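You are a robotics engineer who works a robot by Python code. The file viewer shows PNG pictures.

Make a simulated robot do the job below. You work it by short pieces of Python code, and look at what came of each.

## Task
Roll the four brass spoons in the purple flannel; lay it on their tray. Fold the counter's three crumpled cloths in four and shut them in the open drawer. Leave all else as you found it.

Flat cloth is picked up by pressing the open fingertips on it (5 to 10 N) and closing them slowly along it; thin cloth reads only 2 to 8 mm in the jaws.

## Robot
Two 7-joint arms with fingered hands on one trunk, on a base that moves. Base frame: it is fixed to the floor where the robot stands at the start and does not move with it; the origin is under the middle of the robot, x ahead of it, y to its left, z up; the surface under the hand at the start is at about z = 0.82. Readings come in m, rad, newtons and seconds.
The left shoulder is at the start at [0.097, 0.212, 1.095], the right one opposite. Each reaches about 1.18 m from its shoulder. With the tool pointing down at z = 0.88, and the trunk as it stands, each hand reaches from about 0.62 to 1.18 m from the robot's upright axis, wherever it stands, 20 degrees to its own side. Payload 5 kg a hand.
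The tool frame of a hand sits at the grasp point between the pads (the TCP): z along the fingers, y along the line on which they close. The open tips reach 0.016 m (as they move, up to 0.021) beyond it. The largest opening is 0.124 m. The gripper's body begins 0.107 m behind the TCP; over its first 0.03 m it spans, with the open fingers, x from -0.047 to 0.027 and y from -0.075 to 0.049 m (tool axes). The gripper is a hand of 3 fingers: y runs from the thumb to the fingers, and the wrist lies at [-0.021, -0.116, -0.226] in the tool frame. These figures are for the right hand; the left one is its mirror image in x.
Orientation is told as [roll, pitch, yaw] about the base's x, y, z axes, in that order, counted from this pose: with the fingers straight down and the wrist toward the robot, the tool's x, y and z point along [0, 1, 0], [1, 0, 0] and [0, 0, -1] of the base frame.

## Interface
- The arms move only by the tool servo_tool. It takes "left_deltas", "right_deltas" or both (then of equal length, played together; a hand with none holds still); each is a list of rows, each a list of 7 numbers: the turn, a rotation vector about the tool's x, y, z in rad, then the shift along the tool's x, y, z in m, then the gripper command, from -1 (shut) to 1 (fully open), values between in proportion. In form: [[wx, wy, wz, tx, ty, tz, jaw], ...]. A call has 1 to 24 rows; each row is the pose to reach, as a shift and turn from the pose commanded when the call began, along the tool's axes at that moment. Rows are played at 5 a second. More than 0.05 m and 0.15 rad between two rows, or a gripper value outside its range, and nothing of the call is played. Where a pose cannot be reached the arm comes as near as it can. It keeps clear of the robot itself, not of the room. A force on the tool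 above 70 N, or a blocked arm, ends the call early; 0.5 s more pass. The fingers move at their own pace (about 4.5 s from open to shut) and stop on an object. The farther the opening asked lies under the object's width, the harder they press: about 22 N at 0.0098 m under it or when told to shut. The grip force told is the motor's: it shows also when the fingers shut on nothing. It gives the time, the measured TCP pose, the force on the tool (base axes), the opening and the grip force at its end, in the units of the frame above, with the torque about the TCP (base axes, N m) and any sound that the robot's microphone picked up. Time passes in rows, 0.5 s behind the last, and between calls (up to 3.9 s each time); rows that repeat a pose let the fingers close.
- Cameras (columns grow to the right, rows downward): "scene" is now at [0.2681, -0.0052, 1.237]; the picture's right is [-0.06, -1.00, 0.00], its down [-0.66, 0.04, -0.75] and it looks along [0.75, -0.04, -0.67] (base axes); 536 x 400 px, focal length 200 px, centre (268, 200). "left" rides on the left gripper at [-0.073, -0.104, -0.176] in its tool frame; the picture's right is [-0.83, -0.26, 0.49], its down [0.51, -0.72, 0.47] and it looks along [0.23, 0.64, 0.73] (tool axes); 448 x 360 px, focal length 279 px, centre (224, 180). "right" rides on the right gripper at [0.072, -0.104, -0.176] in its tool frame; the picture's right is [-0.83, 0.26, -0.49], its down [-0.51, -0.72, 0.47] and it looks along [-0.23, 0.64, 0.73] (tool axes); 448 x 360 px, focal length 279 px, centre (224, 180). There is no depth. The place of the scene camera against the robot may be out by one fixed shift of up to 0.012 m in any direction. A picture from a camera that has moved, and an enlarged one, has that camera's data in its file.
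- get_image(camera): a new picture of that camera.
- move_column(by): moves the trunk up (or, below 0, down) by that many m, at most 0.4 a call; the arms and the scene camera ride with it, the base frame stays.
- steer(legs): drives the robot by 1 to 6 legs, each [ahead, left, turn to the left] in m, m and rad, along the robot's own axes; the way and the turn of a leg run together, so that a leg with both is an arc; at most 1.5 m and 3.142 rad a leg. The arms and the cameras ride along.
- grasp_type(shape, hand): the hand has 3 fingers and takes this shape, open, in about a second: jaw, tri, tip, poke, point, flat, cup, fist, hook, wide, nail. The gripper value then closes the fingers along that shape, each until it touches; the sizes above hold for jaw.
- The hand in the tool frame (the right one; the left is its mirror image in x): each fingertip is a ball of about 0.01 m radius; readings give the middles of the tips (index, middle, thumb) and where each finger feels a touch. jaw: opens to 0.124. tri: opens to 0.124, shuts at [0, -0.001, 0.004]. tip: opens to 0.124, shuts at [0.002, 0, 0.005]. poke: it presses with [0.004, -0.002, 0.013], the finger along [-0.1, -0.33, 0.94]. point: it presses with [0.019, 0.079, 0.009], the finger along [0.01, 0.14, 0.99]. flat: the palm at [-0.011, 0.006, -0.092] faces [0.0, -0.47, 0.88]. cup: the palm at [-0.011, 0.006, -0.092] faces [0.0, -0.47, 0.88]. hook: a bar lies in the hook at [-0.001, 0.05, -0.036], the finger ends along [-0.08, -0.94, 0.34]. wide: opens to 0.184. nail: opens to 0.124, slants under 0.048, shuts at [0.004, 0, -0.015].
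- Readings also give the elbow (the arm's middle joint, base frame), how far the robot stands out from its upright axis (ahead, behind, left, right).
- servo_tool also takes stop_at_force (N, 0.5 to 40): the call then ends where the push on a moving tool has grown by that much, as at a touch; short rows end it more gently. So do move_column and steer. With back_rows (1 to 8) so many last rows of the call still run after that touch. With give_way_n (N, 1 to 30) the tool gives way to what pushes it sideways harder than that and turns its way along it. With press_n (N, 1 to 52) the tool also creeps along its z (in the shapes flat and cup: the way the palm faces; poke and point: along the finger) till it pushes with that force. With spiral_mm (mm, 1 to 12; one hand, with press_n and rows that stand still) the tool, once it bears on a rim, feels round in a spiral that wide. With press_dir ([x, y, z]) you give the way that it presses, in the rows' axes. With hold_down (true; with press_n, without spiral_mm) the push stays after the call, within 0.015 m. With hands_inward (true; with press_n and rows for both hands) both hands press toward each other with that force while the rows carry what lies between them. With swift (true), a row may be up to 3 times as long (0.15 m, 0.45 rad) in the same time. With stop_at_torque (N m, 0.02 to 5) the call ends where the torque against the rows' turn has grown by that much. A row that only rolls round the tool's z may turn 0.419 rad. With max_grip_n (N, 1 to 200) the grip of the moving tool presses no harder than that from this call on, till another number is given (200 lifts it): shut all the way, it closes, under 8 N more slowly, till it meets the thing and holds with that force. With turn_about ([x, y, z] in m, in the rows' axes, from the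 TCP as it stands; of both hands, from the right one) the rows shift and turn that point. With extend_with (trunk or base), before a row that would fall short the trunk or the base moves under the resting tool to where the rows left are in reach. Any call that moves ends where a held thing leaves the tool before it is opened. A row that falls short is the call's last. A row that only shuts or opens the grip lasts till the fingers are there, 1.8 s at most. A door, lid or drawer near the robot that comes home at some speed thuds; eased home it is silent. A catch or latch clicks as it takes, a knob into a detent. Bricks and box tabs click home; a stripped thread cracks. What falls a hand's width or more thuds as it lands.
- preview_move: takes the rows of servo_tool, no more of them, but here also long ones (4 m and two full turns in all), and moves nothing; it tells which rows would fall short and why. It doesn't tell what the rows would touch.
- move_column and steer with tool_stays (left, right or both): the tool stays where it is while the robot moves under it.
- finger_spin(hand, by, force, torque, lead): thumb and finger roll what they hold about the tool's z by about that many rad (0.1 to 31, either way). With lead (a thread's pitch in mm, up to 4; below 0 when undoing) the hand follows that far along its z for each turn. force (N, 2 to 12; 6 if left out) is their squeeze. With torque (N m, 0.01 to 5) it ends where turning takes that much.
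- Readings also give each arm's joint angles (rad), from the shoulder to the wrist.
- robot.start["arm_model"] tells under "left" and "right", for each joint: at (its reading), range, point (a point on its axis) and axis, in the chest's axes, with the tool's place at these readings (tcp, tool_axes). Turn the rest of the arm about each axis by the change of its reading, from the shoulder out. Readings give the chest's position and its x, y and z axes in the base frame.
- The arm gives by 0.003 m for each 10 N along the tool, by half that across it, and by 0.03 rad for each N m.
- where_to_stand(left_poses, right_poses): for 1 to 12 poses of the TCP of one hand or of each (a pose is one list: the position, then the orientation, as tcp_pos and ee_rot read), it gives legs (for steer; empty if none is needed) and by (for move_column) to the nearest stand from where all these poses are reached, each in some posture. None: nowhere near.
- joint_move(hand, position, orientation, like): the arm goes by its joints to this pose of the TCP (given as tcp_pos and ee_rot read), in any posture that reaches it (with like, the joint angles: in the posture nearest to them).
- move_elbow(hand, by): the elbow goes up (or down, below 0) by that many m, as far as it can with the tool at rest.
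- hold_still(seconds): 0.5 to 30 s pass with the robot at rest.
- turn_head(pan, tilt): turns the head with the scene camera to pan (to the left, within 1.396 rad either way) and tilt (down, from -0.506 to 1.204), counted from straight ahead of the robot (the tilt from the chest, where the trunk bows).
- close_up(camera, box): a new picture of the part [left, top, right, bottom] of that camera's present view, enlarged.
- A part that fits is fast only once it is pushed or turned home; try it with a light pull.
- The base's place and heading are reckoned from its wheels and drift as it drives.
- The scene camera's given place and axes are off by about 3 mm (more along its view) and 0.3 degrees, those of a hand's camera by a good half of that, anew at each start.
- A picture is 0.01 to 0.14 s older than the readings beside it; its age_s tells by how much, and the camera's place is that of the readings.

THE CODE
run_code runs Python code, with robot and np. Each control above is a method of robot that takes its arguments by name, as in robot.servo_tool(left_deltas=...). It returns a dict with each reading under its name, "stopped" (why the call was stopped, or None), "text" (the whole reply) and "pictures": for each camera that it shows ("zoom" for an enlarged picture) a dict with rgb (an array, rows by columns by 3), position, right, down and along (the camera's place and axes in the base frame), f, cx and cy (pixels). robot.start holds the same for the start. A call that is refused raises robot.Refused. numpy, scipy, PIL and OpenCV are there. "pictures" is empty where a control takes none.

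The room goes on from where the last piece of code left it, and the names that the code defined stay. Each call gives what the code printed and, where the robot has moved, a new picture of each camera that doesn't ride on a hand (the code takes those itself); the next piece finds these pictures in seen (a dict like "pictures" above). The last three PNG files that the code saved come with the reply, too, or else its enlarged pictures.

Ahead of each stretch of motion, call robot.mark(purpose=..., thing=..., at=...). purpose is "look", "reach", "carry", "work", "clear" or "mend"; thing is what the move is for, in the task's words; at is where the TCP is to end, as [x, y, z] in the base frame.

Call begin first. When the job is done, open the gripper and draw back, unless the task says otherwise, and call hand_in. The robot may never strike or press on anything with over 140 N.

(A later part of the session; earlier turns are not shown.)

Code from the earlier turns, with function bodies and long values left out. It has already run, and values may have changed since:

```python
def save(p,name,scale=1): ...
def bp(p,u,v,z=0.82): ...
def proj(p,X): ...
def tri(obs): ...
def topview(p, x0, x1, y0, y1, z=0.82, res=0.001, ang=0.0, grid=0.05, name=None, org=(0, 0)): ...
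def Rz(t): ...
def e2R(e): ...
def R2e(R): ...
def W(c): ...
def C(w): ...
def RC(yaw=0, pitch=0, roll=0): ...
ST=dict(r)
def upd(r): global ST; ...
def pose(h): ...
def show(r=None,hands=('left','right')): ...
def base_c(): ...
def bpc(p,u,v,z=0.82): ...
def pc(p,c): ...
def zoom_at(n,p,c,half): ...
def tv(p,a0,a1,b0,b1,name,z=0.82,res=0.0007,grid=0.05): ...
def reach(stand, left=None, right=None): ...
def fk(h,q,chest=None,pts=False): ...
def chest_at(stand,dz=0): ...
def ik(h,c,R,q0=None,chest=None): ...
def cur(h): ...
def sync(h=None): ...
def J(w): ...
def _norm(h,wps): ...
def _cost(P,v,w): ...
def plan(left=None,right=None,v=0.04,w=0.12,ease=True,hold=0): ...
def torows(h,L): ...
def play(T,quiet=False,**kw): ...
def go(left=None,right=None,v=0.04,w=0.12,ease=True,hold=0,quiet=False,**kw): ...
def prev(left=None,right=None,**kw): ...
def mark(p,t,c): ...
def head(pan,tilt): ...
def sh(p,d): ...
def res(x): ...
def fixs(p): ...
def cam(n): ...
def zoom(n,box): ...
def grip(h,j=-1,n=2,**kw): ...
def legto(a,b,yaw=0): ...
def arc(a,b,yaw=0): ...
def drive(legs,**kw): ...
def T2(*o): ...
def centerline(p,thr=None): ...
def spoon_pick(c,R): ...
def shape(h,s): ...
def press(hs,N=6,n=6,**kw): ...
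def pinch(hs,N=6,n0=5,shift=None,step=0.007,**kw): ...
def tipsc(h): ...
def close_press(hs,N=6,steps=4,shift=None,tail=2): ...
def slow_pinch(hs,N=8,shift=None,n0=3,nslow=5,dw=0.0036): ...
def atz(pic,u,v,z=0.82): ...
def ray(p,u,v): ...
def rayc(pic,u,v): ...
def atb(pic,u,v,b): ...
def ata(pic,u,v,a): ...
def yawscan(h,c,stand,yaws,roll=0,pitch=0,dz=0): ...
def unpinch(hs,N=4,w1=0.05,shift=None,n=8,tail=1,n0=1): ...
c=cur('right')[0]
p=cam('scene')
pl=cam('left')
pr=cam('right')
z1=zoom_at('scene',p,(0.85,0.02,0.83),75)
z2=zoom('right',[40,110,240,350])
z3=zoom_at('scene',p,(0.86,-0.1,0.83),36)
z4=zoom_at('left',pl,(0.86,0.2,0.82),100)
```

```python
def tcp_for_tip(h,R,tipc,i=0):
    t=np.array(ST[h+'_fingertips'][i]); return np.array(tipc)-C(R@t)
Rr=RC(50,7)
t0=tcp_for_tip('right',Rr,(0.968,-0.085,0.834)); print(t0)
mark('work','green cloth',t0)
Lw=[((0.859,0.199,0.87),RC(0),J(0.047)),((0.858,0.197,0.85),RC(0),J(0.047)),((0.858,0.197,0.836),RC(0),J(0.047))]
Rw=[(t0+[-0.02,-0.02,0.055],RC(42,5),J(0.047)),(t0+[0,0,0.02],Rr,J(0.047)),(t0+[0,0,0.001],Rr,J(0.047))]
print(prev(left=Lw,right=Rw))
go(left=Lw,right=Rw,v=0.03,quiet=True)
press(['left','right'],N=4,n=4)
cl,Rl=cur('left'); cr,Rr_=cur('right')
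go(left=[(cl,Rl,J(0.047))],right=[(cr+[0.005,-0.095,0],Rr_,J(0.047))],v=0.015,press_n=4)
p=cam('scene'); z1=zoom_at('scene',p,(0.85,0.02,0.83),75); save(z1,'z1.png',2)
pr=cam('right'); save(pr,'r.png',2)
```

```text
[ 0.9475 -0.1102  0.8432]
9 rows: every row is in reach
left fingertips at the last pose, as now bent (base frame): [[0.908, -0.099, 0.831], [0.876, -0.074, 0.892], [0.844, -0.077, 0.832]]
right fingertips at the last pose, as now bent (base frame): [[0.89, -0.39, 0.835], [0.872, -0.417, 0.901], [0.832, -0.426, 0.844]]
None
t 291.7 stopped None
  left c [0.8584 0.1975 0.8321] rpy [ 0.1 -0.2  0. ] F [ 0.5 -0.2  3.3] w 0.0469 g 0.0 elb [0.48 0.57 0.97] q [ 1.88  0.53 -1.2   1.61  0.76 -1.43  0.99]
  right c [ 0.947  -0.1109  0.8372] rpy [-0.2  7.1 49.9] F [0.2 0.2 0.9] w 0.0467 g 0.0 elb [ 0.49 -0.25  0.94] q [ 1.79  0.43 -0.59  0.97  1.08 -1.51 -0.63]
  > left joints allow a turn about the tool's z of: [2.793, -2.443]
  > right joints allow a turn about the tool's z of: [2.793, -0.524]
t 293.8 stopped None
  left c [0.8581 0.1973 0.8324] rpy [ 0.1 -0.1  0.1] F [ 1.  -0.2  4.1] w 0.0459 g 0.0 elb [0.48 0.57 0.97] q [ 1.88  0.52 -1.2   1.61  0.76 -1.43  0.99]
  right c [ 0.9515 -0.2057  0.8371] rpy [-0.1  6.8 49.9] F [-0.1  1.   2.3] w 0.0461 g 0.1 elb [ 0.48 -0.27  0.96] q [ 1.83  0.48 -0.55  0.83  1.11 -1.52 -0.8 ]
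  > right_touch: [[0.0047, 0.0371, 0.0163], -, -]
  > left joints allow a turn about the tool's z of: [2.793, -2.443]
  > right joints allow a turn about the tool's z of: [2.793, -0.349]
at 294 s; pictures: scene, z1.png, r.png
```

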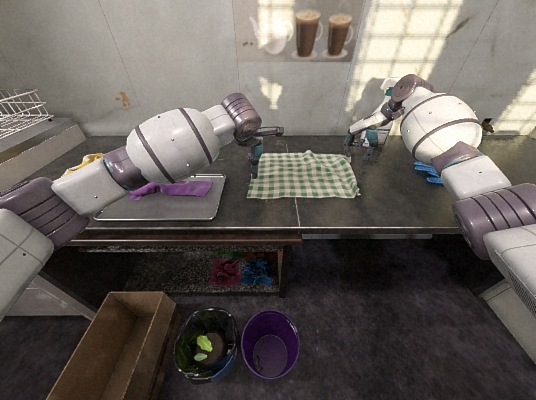

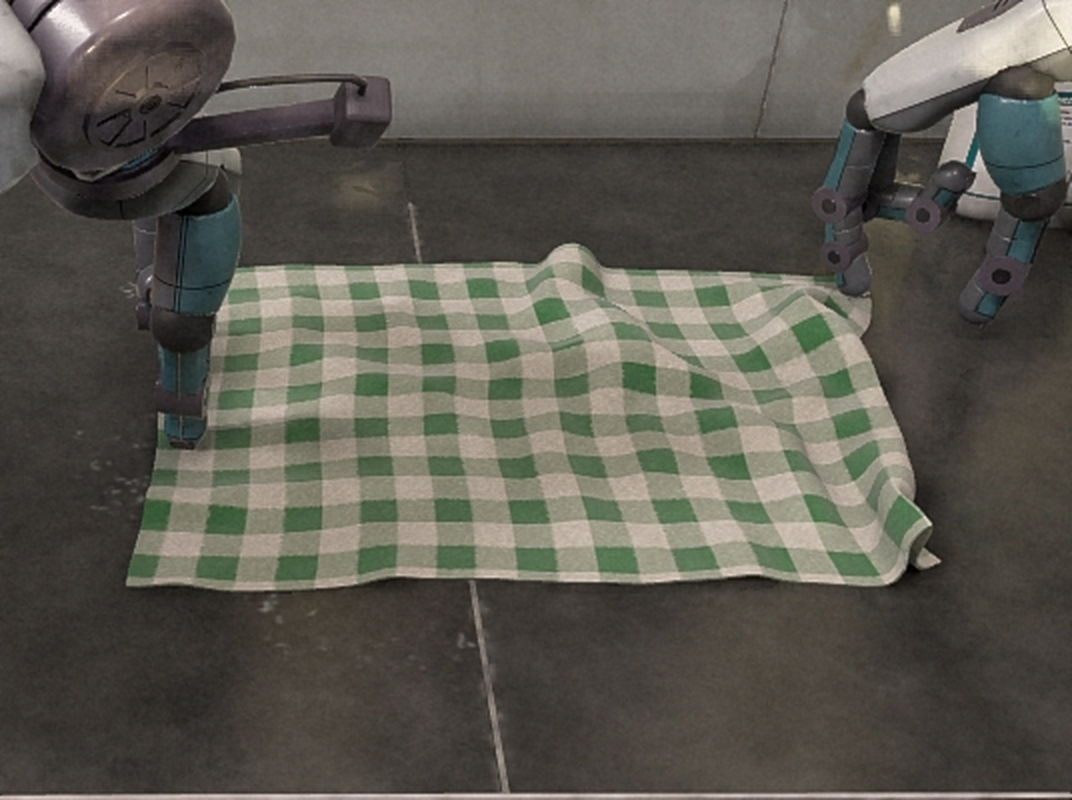

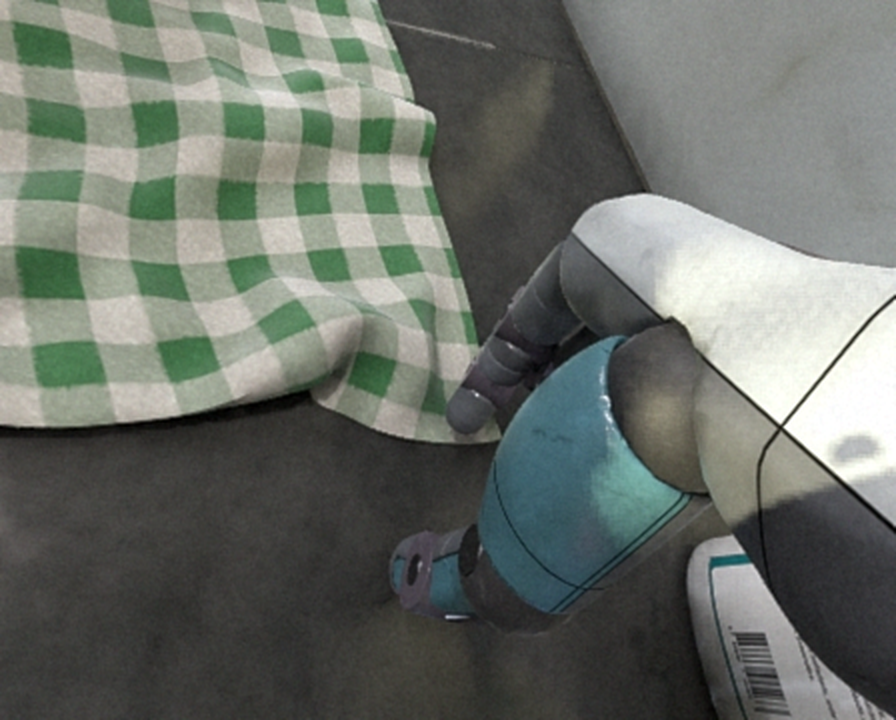

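```python
cl,Rl=cur('left'); cr,Rr_=cur('right')
mark('work','green cloth',cl+[0.012,0.085,0])
go(left=[(cl+[0.001,0.012,0],Rl,J(0.047)),(cl+[0.007,0.05,0],Rl,J(0.047)),(cl+[0.012,0.085,0],Rl,J(0.047))],
   right=[(cr+[0.003,-0.005,0.02],Rr_,J(0.047)),((0.91,-0.18,0.89),RC(25,3),J(0.047)),((0.865,-0.135,0.89),RC(0),J(0.047))],v=0.03)
p=cam('scene'); z1=zoom_at('scene',p,(0.85,0.07,0.83),75); save(z1,'z1.png',2)
pr=cam('right'); save(pr,'r.png',2)
```

```text
t 296.4 stopped None
  left c [0.8701 0.2819 0.8319] rpy [ 0.1 -0.2  0.1] F [ 0.4 -0.5  2.3] w 0.041 g 1.0 elb [0.45 0.62 0.97] q [ 1.86  0.65 -1.16  1.61  0.81 -1.36  0.88]
  right c [ 0.8658 -0.1356  0.8883] rpy [-0.3  0.4  0. ] F [ 0.3  0.2 -0.6] w 0.0457 g 0.0 elb [ 0.41 -0.33  0.88] q [ 1.58  0.61 -0.52  1.61  0.67 -1.6   0.44]
  > left joints allow a turn about the tool's z of: [2.618, -2.618]
  > right joints allow a turn about the tool's z of: [0.873, -2.269]
at 296 s; pictures: scene, z1.png, r.png
```

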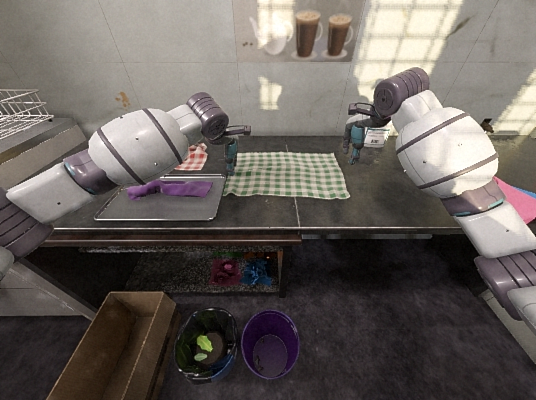

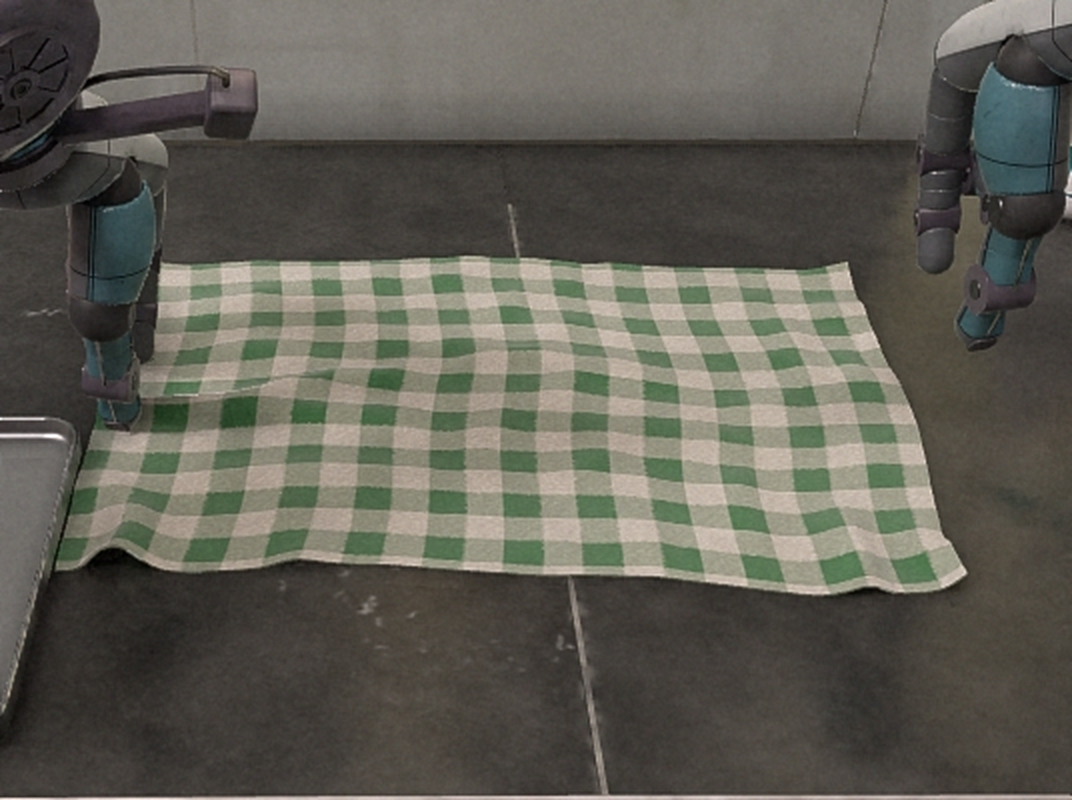

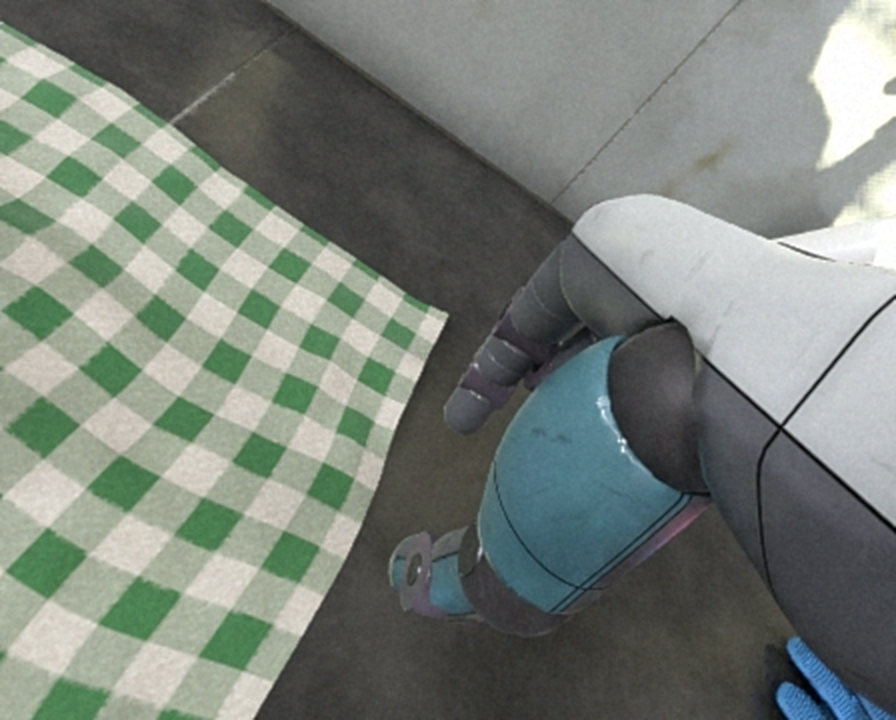

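```python
print([atz(pr,*x,0.823) for x in [(447,314),(365,518),(380,480),(330,585),(305,630)]])
print([atz(z1,*x,0.823) for x in [(847,262),(967,574),(908,403),(55,570)]])
print(T2((z1,847,262),(pr,447,314)))
pl=cam('left'); save(pl,'l.png',2); tv(z1,0.65,1.12,-0.2,0.35,'tv.png')
```

```text
[array([ 1.004, -0.129,  0.823]), array([ 0.864, -0.129,  0.823]), array([ 0.884, -0.129,  0.823]), array([ 0.831, -0.125,  0.823]), array([ 0.812, -0.123,  0.823])]
[array([ 1.011, -0.132,  0.823]), array([ 0.72 , -0.114,  0.823]), array([ 0.858, -0.126,  0.823]), array([0.723, 0.296, 0.823])]
(array([ 0.9961, -0.1268,  0.8311]), [array([0.1, 0. ]), array([-0. , -0.1])])
at 296 s; pictures: l.png, tv.png
```

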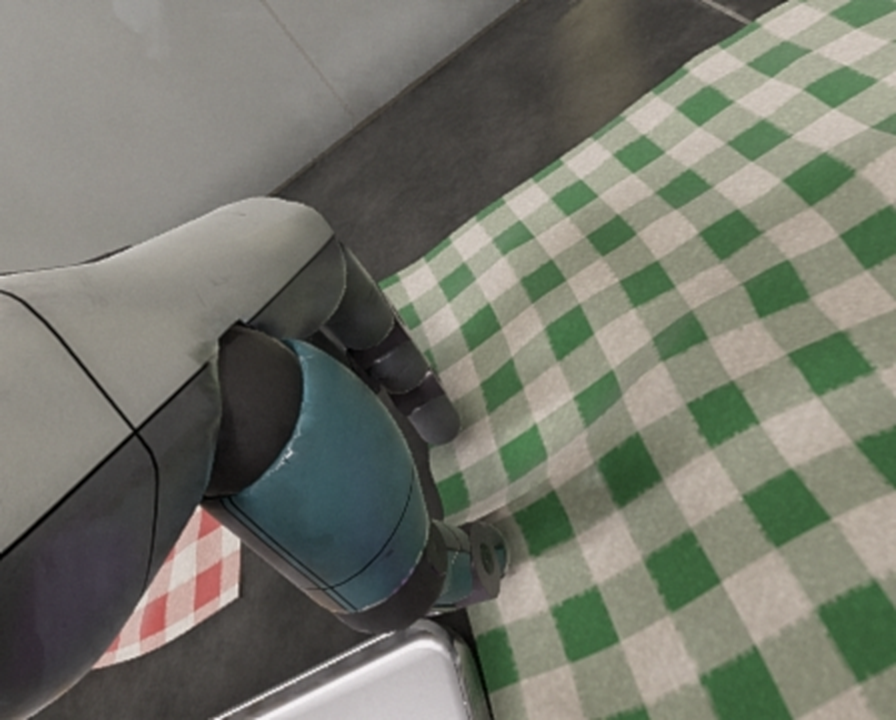

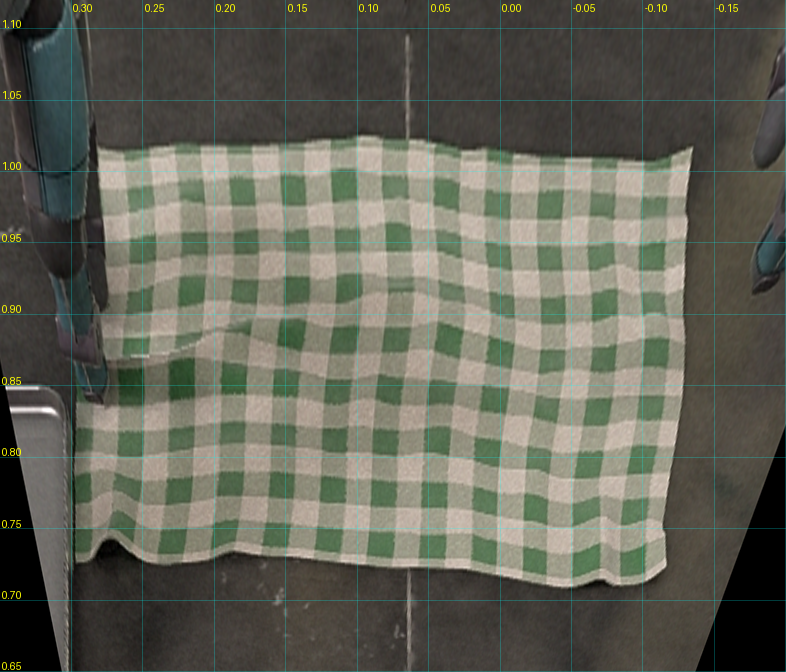

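```python
mark('reach','green cloth',(0.863,-0.115,0.834))
go(right=[((0.863,-0.117,0.86),RC(0),J(0.047)),((0.863,-0.115,0.836),RC(0),J(0.047))],v=0.025,quiet=True)
slow_pinch(['left','right'],N=8)
pl=cam('left'); pr=cam('right')
save(zoom_at('left',pl,cur('left')[0],80),'z1.png',2); save(zoom_at('right',pr,cur('right')[0],80),'z2.png',2)
```

```text
t 304.5 stopped None
  left c [0.8699 0.2818 0.8304] rpy [ 0.  -0.5  0.1] F [ 0.3 -0.5  8.9] w 0.0099 g 22.1 elb [0.45 0.62 0.97] q [ 1.85  0.65 -1.16  1.61  0.8  -1.36  0.88]
  right c [ 0.862  -0.1143  0.8305] rpy [ 0.2 -0.2  0.1] F [0.2 0.9 8.1] w 0.0133 g 22.2 elb [ 0.4  -0.32  0.85] q [ 1.49  0.59 -0.54  1.63  0.62 -1.52  0.48]
  > right_touch: [-, -, [0.0053, -0.0146, 0.014]]
  > left joints allow a turn about the tool's z of: [2.618, -2.618]
  > right joints allow a turn about the tool's z of: [1.047, -3.142]
at 305 s; pictures: scene, z1.png, z2.png
```

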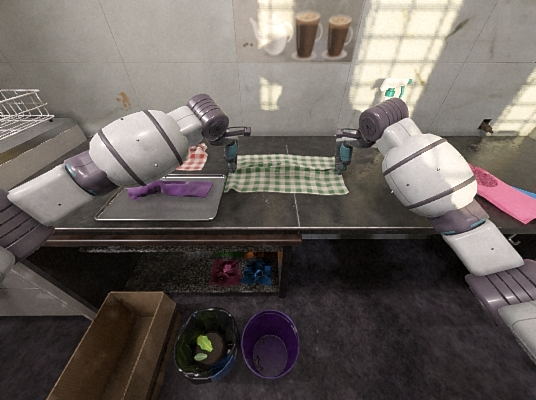

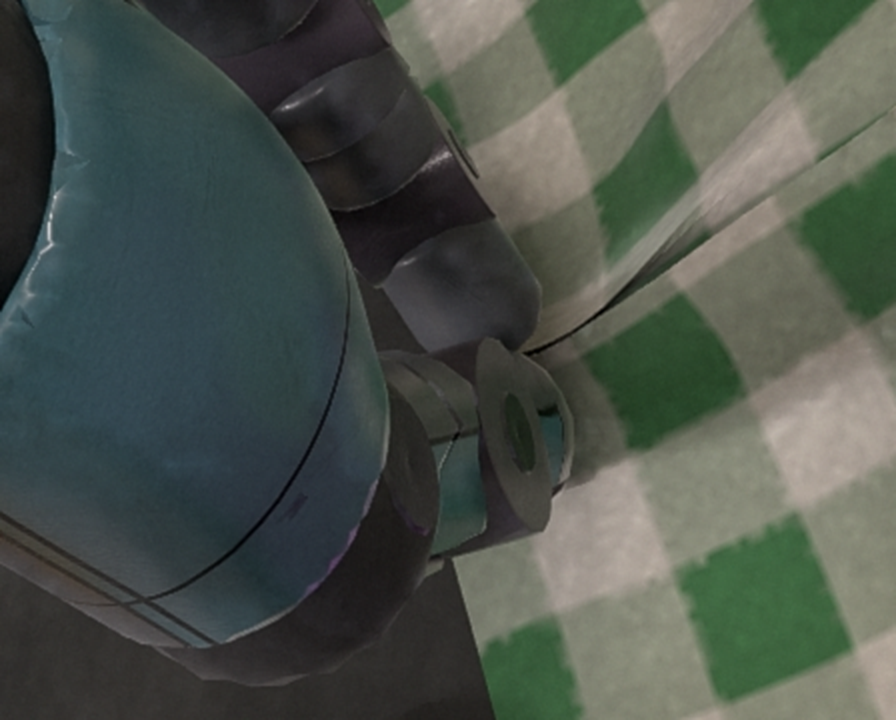

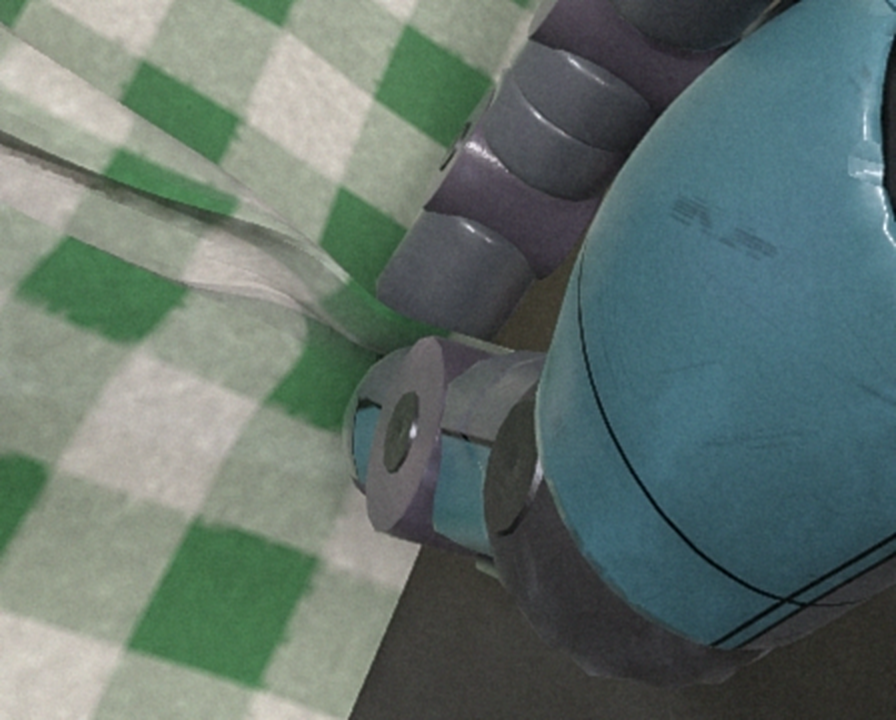

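```python
cl,Rl=cur('left'); cr,Rr=cur('right')
mark('work','green cloth',(0.83,0.22,0.99))
go(left=[(cl+[0,-0.003,0.02],Rl,-1),(cl+[-0.003,-0.015,0.06],Rl,-1)],right=[(cr+[0,0.001,0.02],Rr,-1),(cr+[0,-0.009,0.06],Rr,-1)],v=0.015)
p=cam('scene'); z1=zoom_at('scene',p,(0.85,0.07,0.86),80); save(z1,'z3.png',2)
pl=cam('left'); pr=cam('right')
save(zoom_at('left',pl,cur('left')[0],80),'z1.png',2); save(zoom_at('right',pr,cur('right')[0],80),'z2.png',2)
```

```text
t 306.2 stopped None
  left c [0.8681 0.2668 0.8851] rpy [ 0.1 -0.2  0. ] F [ 0.3 -0.1 -0.1] w 0.0092 g 22.3 elb [0.47 0.6  0.99] q [ 1.91  0.62 -1.12  1.62  0.84 -1.44  0.88]
  right c [ 0.8628 -0.1234  0.8848] rpy [ 0.2 -0.1  0.2] F [-0.1 -0.  -0.5] w 0.0051 g 22.1 elb [ 0.41 -0.32  0.88] q [ 1.56  0.59 -0.51  1.63  0.65 -1.6   0.46]
  > left joints allow a turn about the tool's z of: [2.443, -2.618]
  > right joints allow a turn about the tool's z of: [0.873, -2.443]
at 306 s; pictures: scene, z3.png, z1.png, z2.png
```

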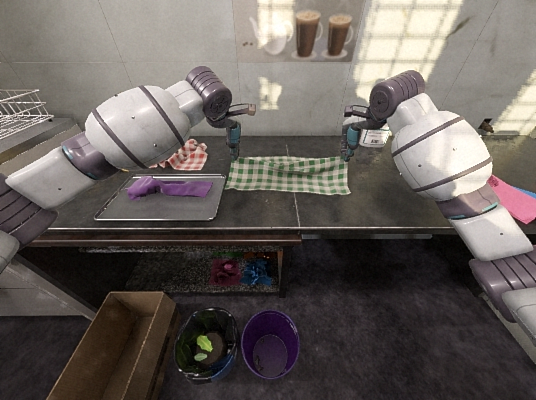

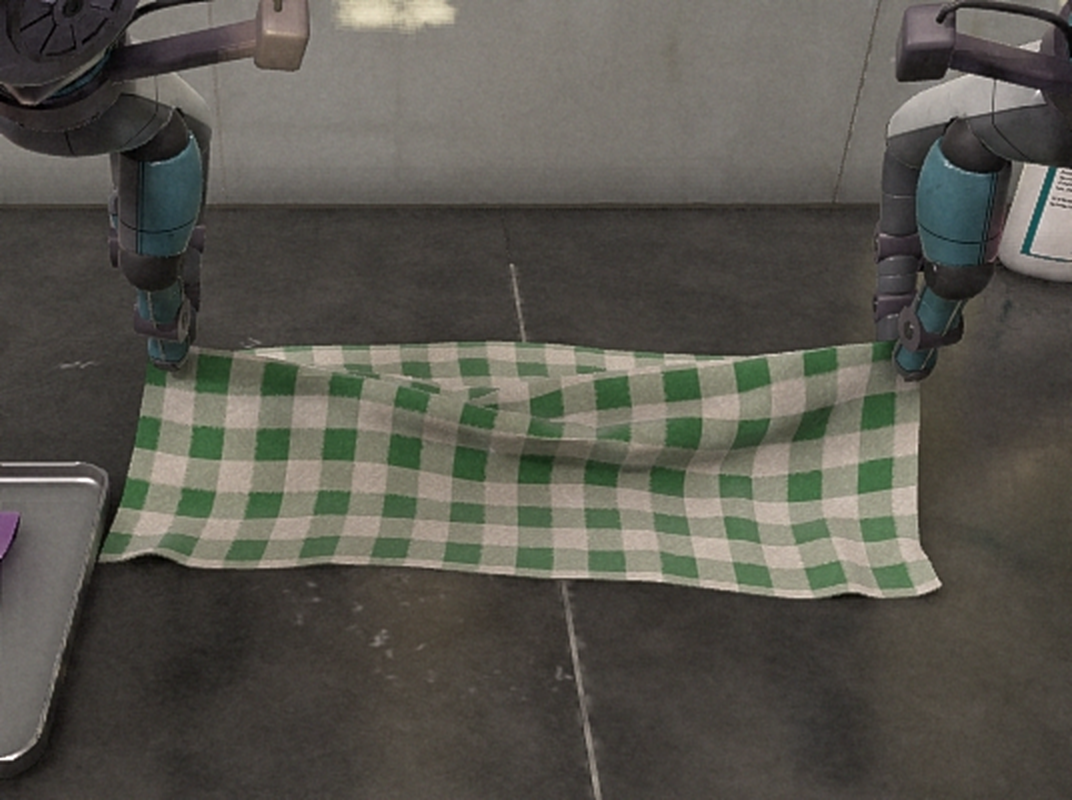

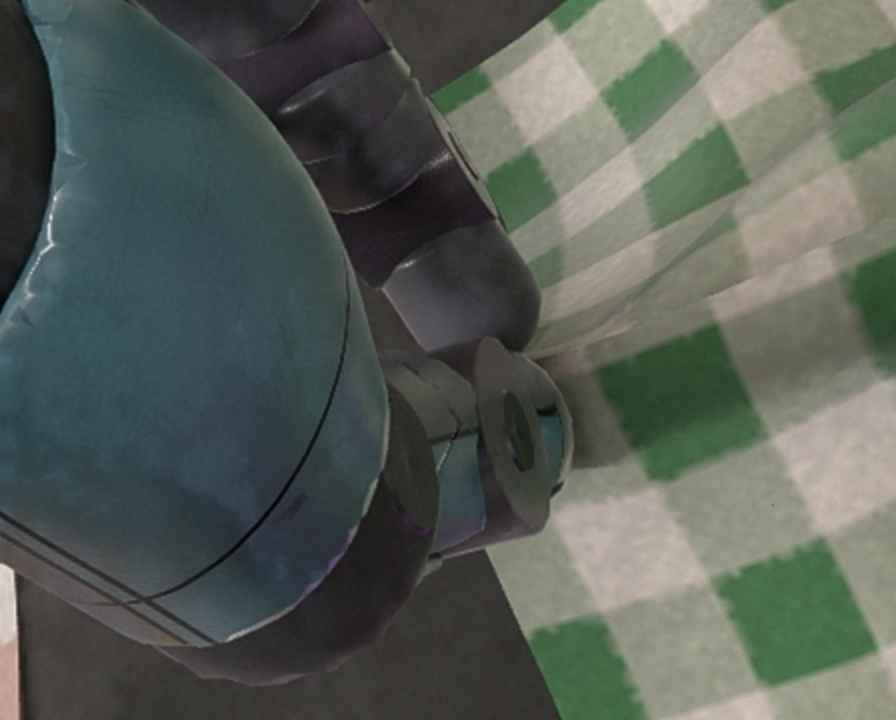

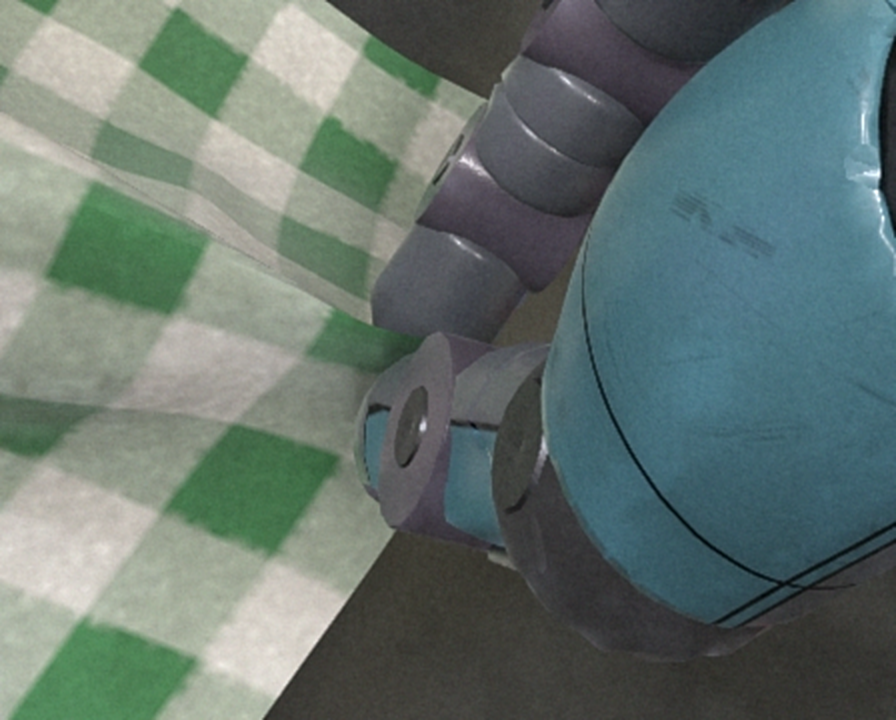

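```python
mark('work','green cloth',(0.90,0.225,0.84))
def pair(path,half,yaw=0,pitch=None,j=-1,da=0):
    Lw=[];Rw=[]
    for x in path:
        c=np.array(x[:3],float); pt=x[3] if len(x)>3 else 0
        Lw.append((c+[da,half,0],RC(yaw,pt),j)); Rw.append((c+[-da,-half,0],RC(yaw,pt),j))
    return dict(left=Lw,right=Rw)
go(**pair([(0.84,0.05,0.94),(0.78,0.03,0.995),(0.745,0.03,1.005)],0.1985),v=0.03)
p=cam('scene'); z1=zoom_at('scene',p,(0.75,0.03,0.93),110); save(z1,'z3.png',2)
pl=cam('left'); save(pl,'l.png',2)
```

```text
t 308.4 stopped None
  left c [0.745  0.2291 1.0049] rpy [ 0.  -0.1  0. ] F [ 0.7 -0.2 -0.1] w 0.009 g 22.2 elb [0.47 0.62 1.04] q [ 2.03  0.65 -1.06  1.92  0.97 -1.73  1.06]
  right c [ 0.745  -0.1682  1.0049] rpy [-0.4  0.1 -0.4] F [ 0.2 -0.  -0.6] w 0.0046 g 21.7 elb [ 0.38 -0.4   0.94] q [ 1.64  0.8  -0.46  1.91  0.89 -1.81  0.58]
  > left joints allow a turn about the tool's z of: [3.665, -2.269]
  > right joints allow a turn about the tool's z of: [2.443, -3.491]
at 309 s; pictures: scene, z3.png, l.png
```

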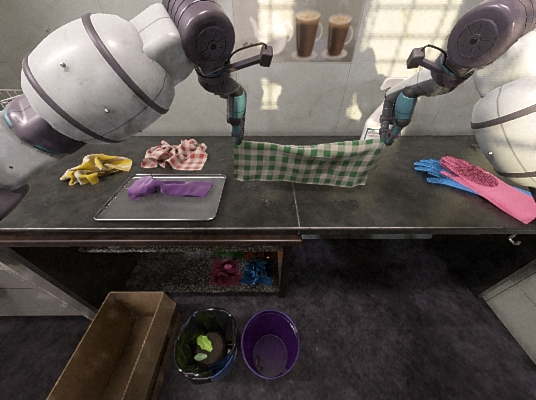

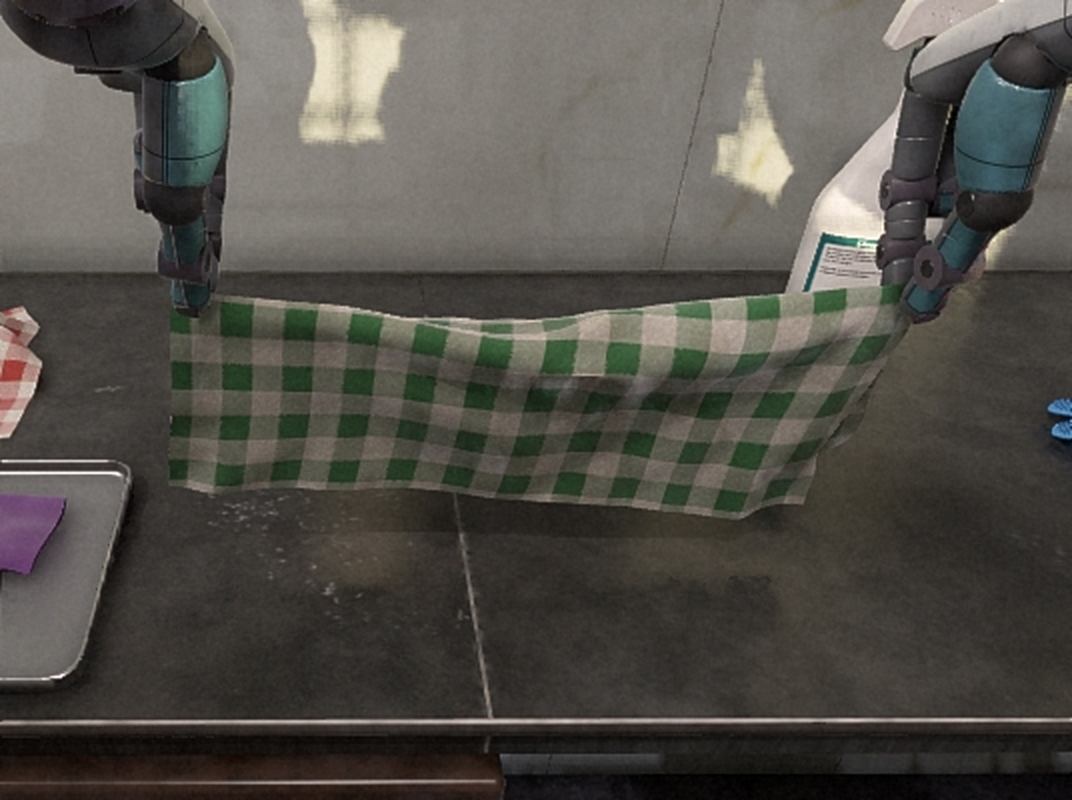

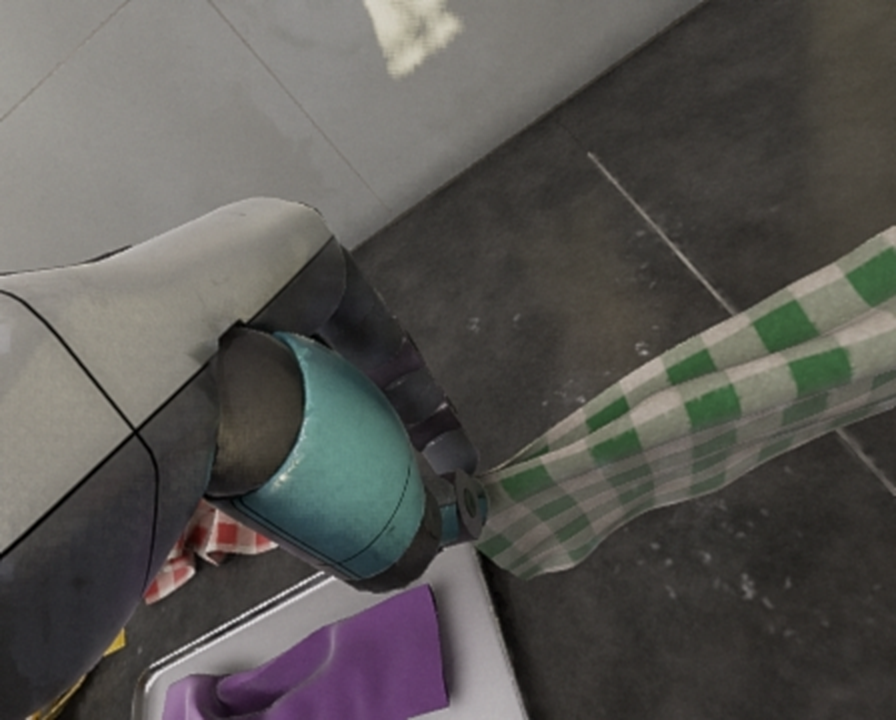

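```python
go(**pair([(0.75,0.03,0.995),(0.775,0.03,0.96),(0.83,0.03,0.905),(0.885,0.03,0.86),(0.925,0.03,0.842,-15)],0.2012),v=0.022)
p=cam('scene'); z1=zoom_at('scene',p,(0.85,0.03,0.83),80); save(z1,'z3.png',2)
pl=cam('left'); save(pl,'l.png',2); pr=cam('right'); save(pr,'r.png',2)
```

```text
t 313.6 stopped stopped in row 13 (left hand): the held thing left the tool; the commanded pose is now the measured one
  left c [0.9245 0.2308 0.8408] rpy [ -0.1 -14.7  -0. ] F [ 0.5 -0.   0.3] w 0.0014 g 0.1 elb [0.47 0.58 0.96] q [ 1.84  0.56 -1.18  1.58  0.53 -1.22  1.  ]
  right c [ 0.9252 -0.1699  0.8425] rpy [  0.2 -14.9   0.3] F [ 0.  -0.1 -0.5] w 0.0046 g 22.6 elb [ 0.38 -0.35  0.86] q [ 1.48  0.67 -0.55  1.57  0.58 -1.19  0.45]
  > left joints allow a turn about the tool's z of: [3.316, -2.443]
  > right joints allow a turn about the tool's z of: [1.571, -3.142]
  > stopped in row 13 (left hand): the held thing left the tool; the commanded pose is now the measured one
at 314 s; pictures: scene, z3.png, l.png, r.png
```

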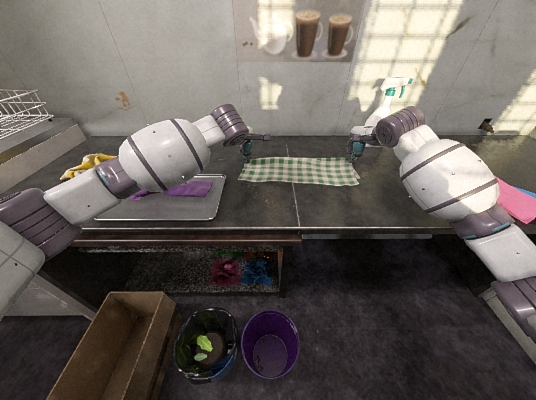

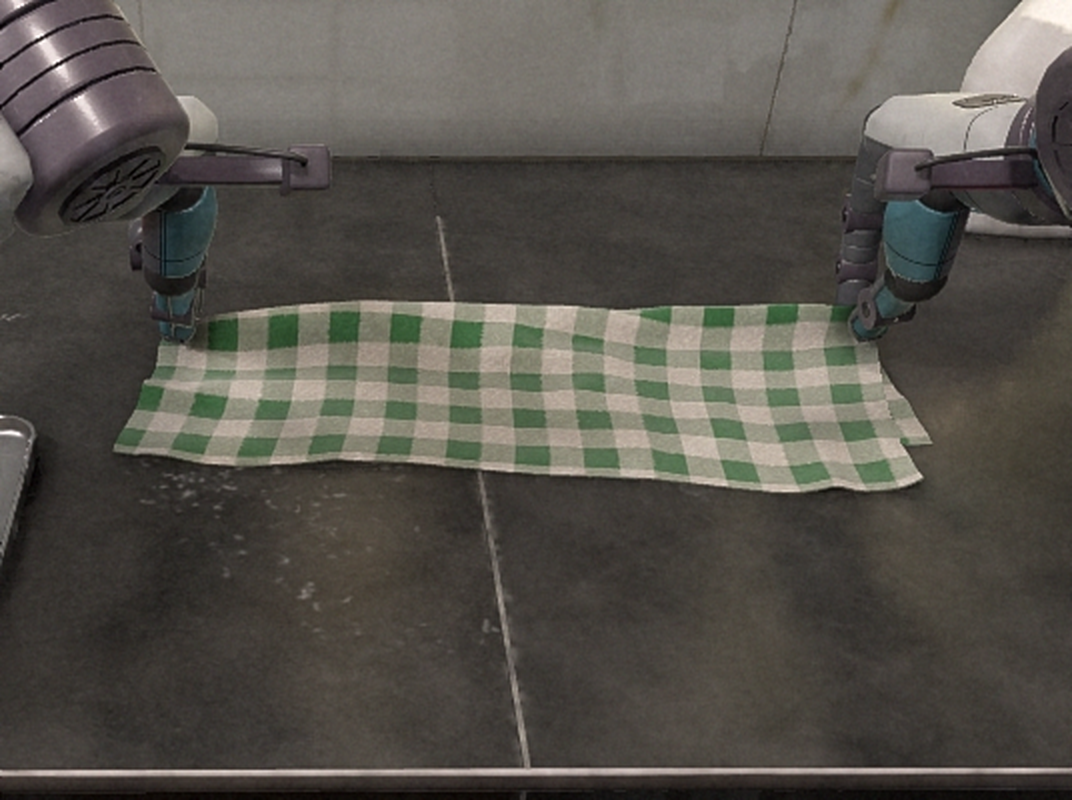

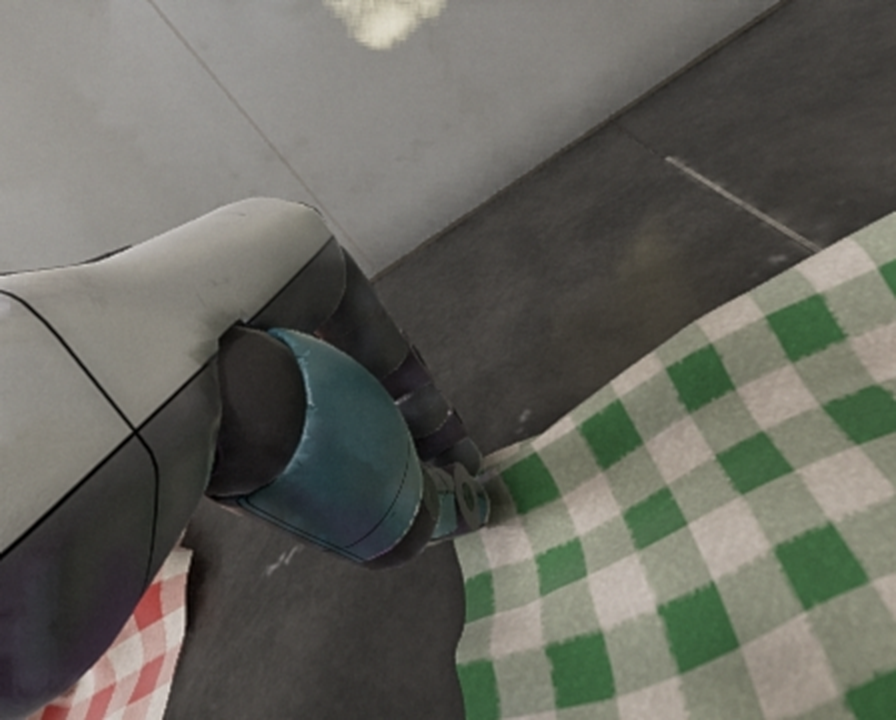

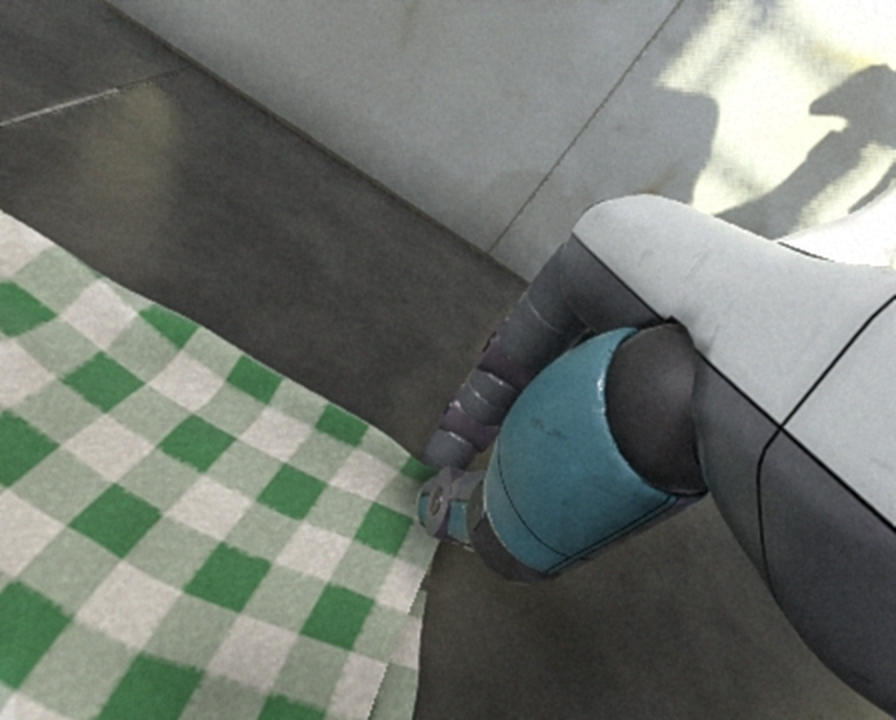

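```python
cl,Rl=cur('left'); cr,Rr=cur('right')
mark('clear','green cloth',(0.90,0.2,0.92))
go(left=[(cl+[0.002,0,0.001],Rl,J(0.02)),(cl+[0.004,0,0.003],Rl,J(0.025))],right=[(cr+[0.002,0,0.001],Rr,J(0.02)),(cr+[0.004,0,0.001],Rr,J(0.025))],v=0.002,ease=False,quiet=True)
go(left=[(cl+[0.008,0,0.03],Rl,J(0.04)),((0.90,0.21,0.92),RC(-30,-5),J(0.05))],right=[(cr+[0.008,0,0.03],Rr,J(0.04)),((0.87,-0.15,0.92),RC(30,-5),J(0.05))],v=0.03)
p=cam('scene'); z1=zoom_at('scene',p,(0.85,0.03,0.83),75); save(z1,'z3.png',2)
tv(z1,0.7,1.0,-0.25,0.3,'tv.png',z=0.824,res=0.0005)
pl=cam('left'); pr=cam('right')
from PIL import Image
Image.fromarray(np.hstack([pl['rgb'],pr['rgb']])).resize((1792,720),Image.BICUBIC).save('lr.png')
```

```text
t 316.8 stopped None
  left c [0.8992 0.2096 0.92  ] rpy [  0.1  -5.1 -30.2] F [ 0.5 -0.3  0.3] w 0.0471 g 0.0 elb [0.48 0.59 1.01] q [ 1.96  0.57 -1.12  1.48  1.12 -1.17  0.31]
  right c [ 0.8698 -0.1504  0.9195] rpy [ 0.  -5.2 30.2] F [ 0.2  0.1 -0.7] w 0.0491 g 0.1 elb [ 0.4  -0.37  0.92] q [ 1.63  0.71 -0.53  1.52  1.1  -1.39 -0.09]
  > left joints allow a turn about the tool's z of: [1.92, -2.793]
  > right joints allow a turn about the tool's z of: [3.316, -2.618]
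at 317 s; pictures: scene, z3.png, tv.png, lr.png
```

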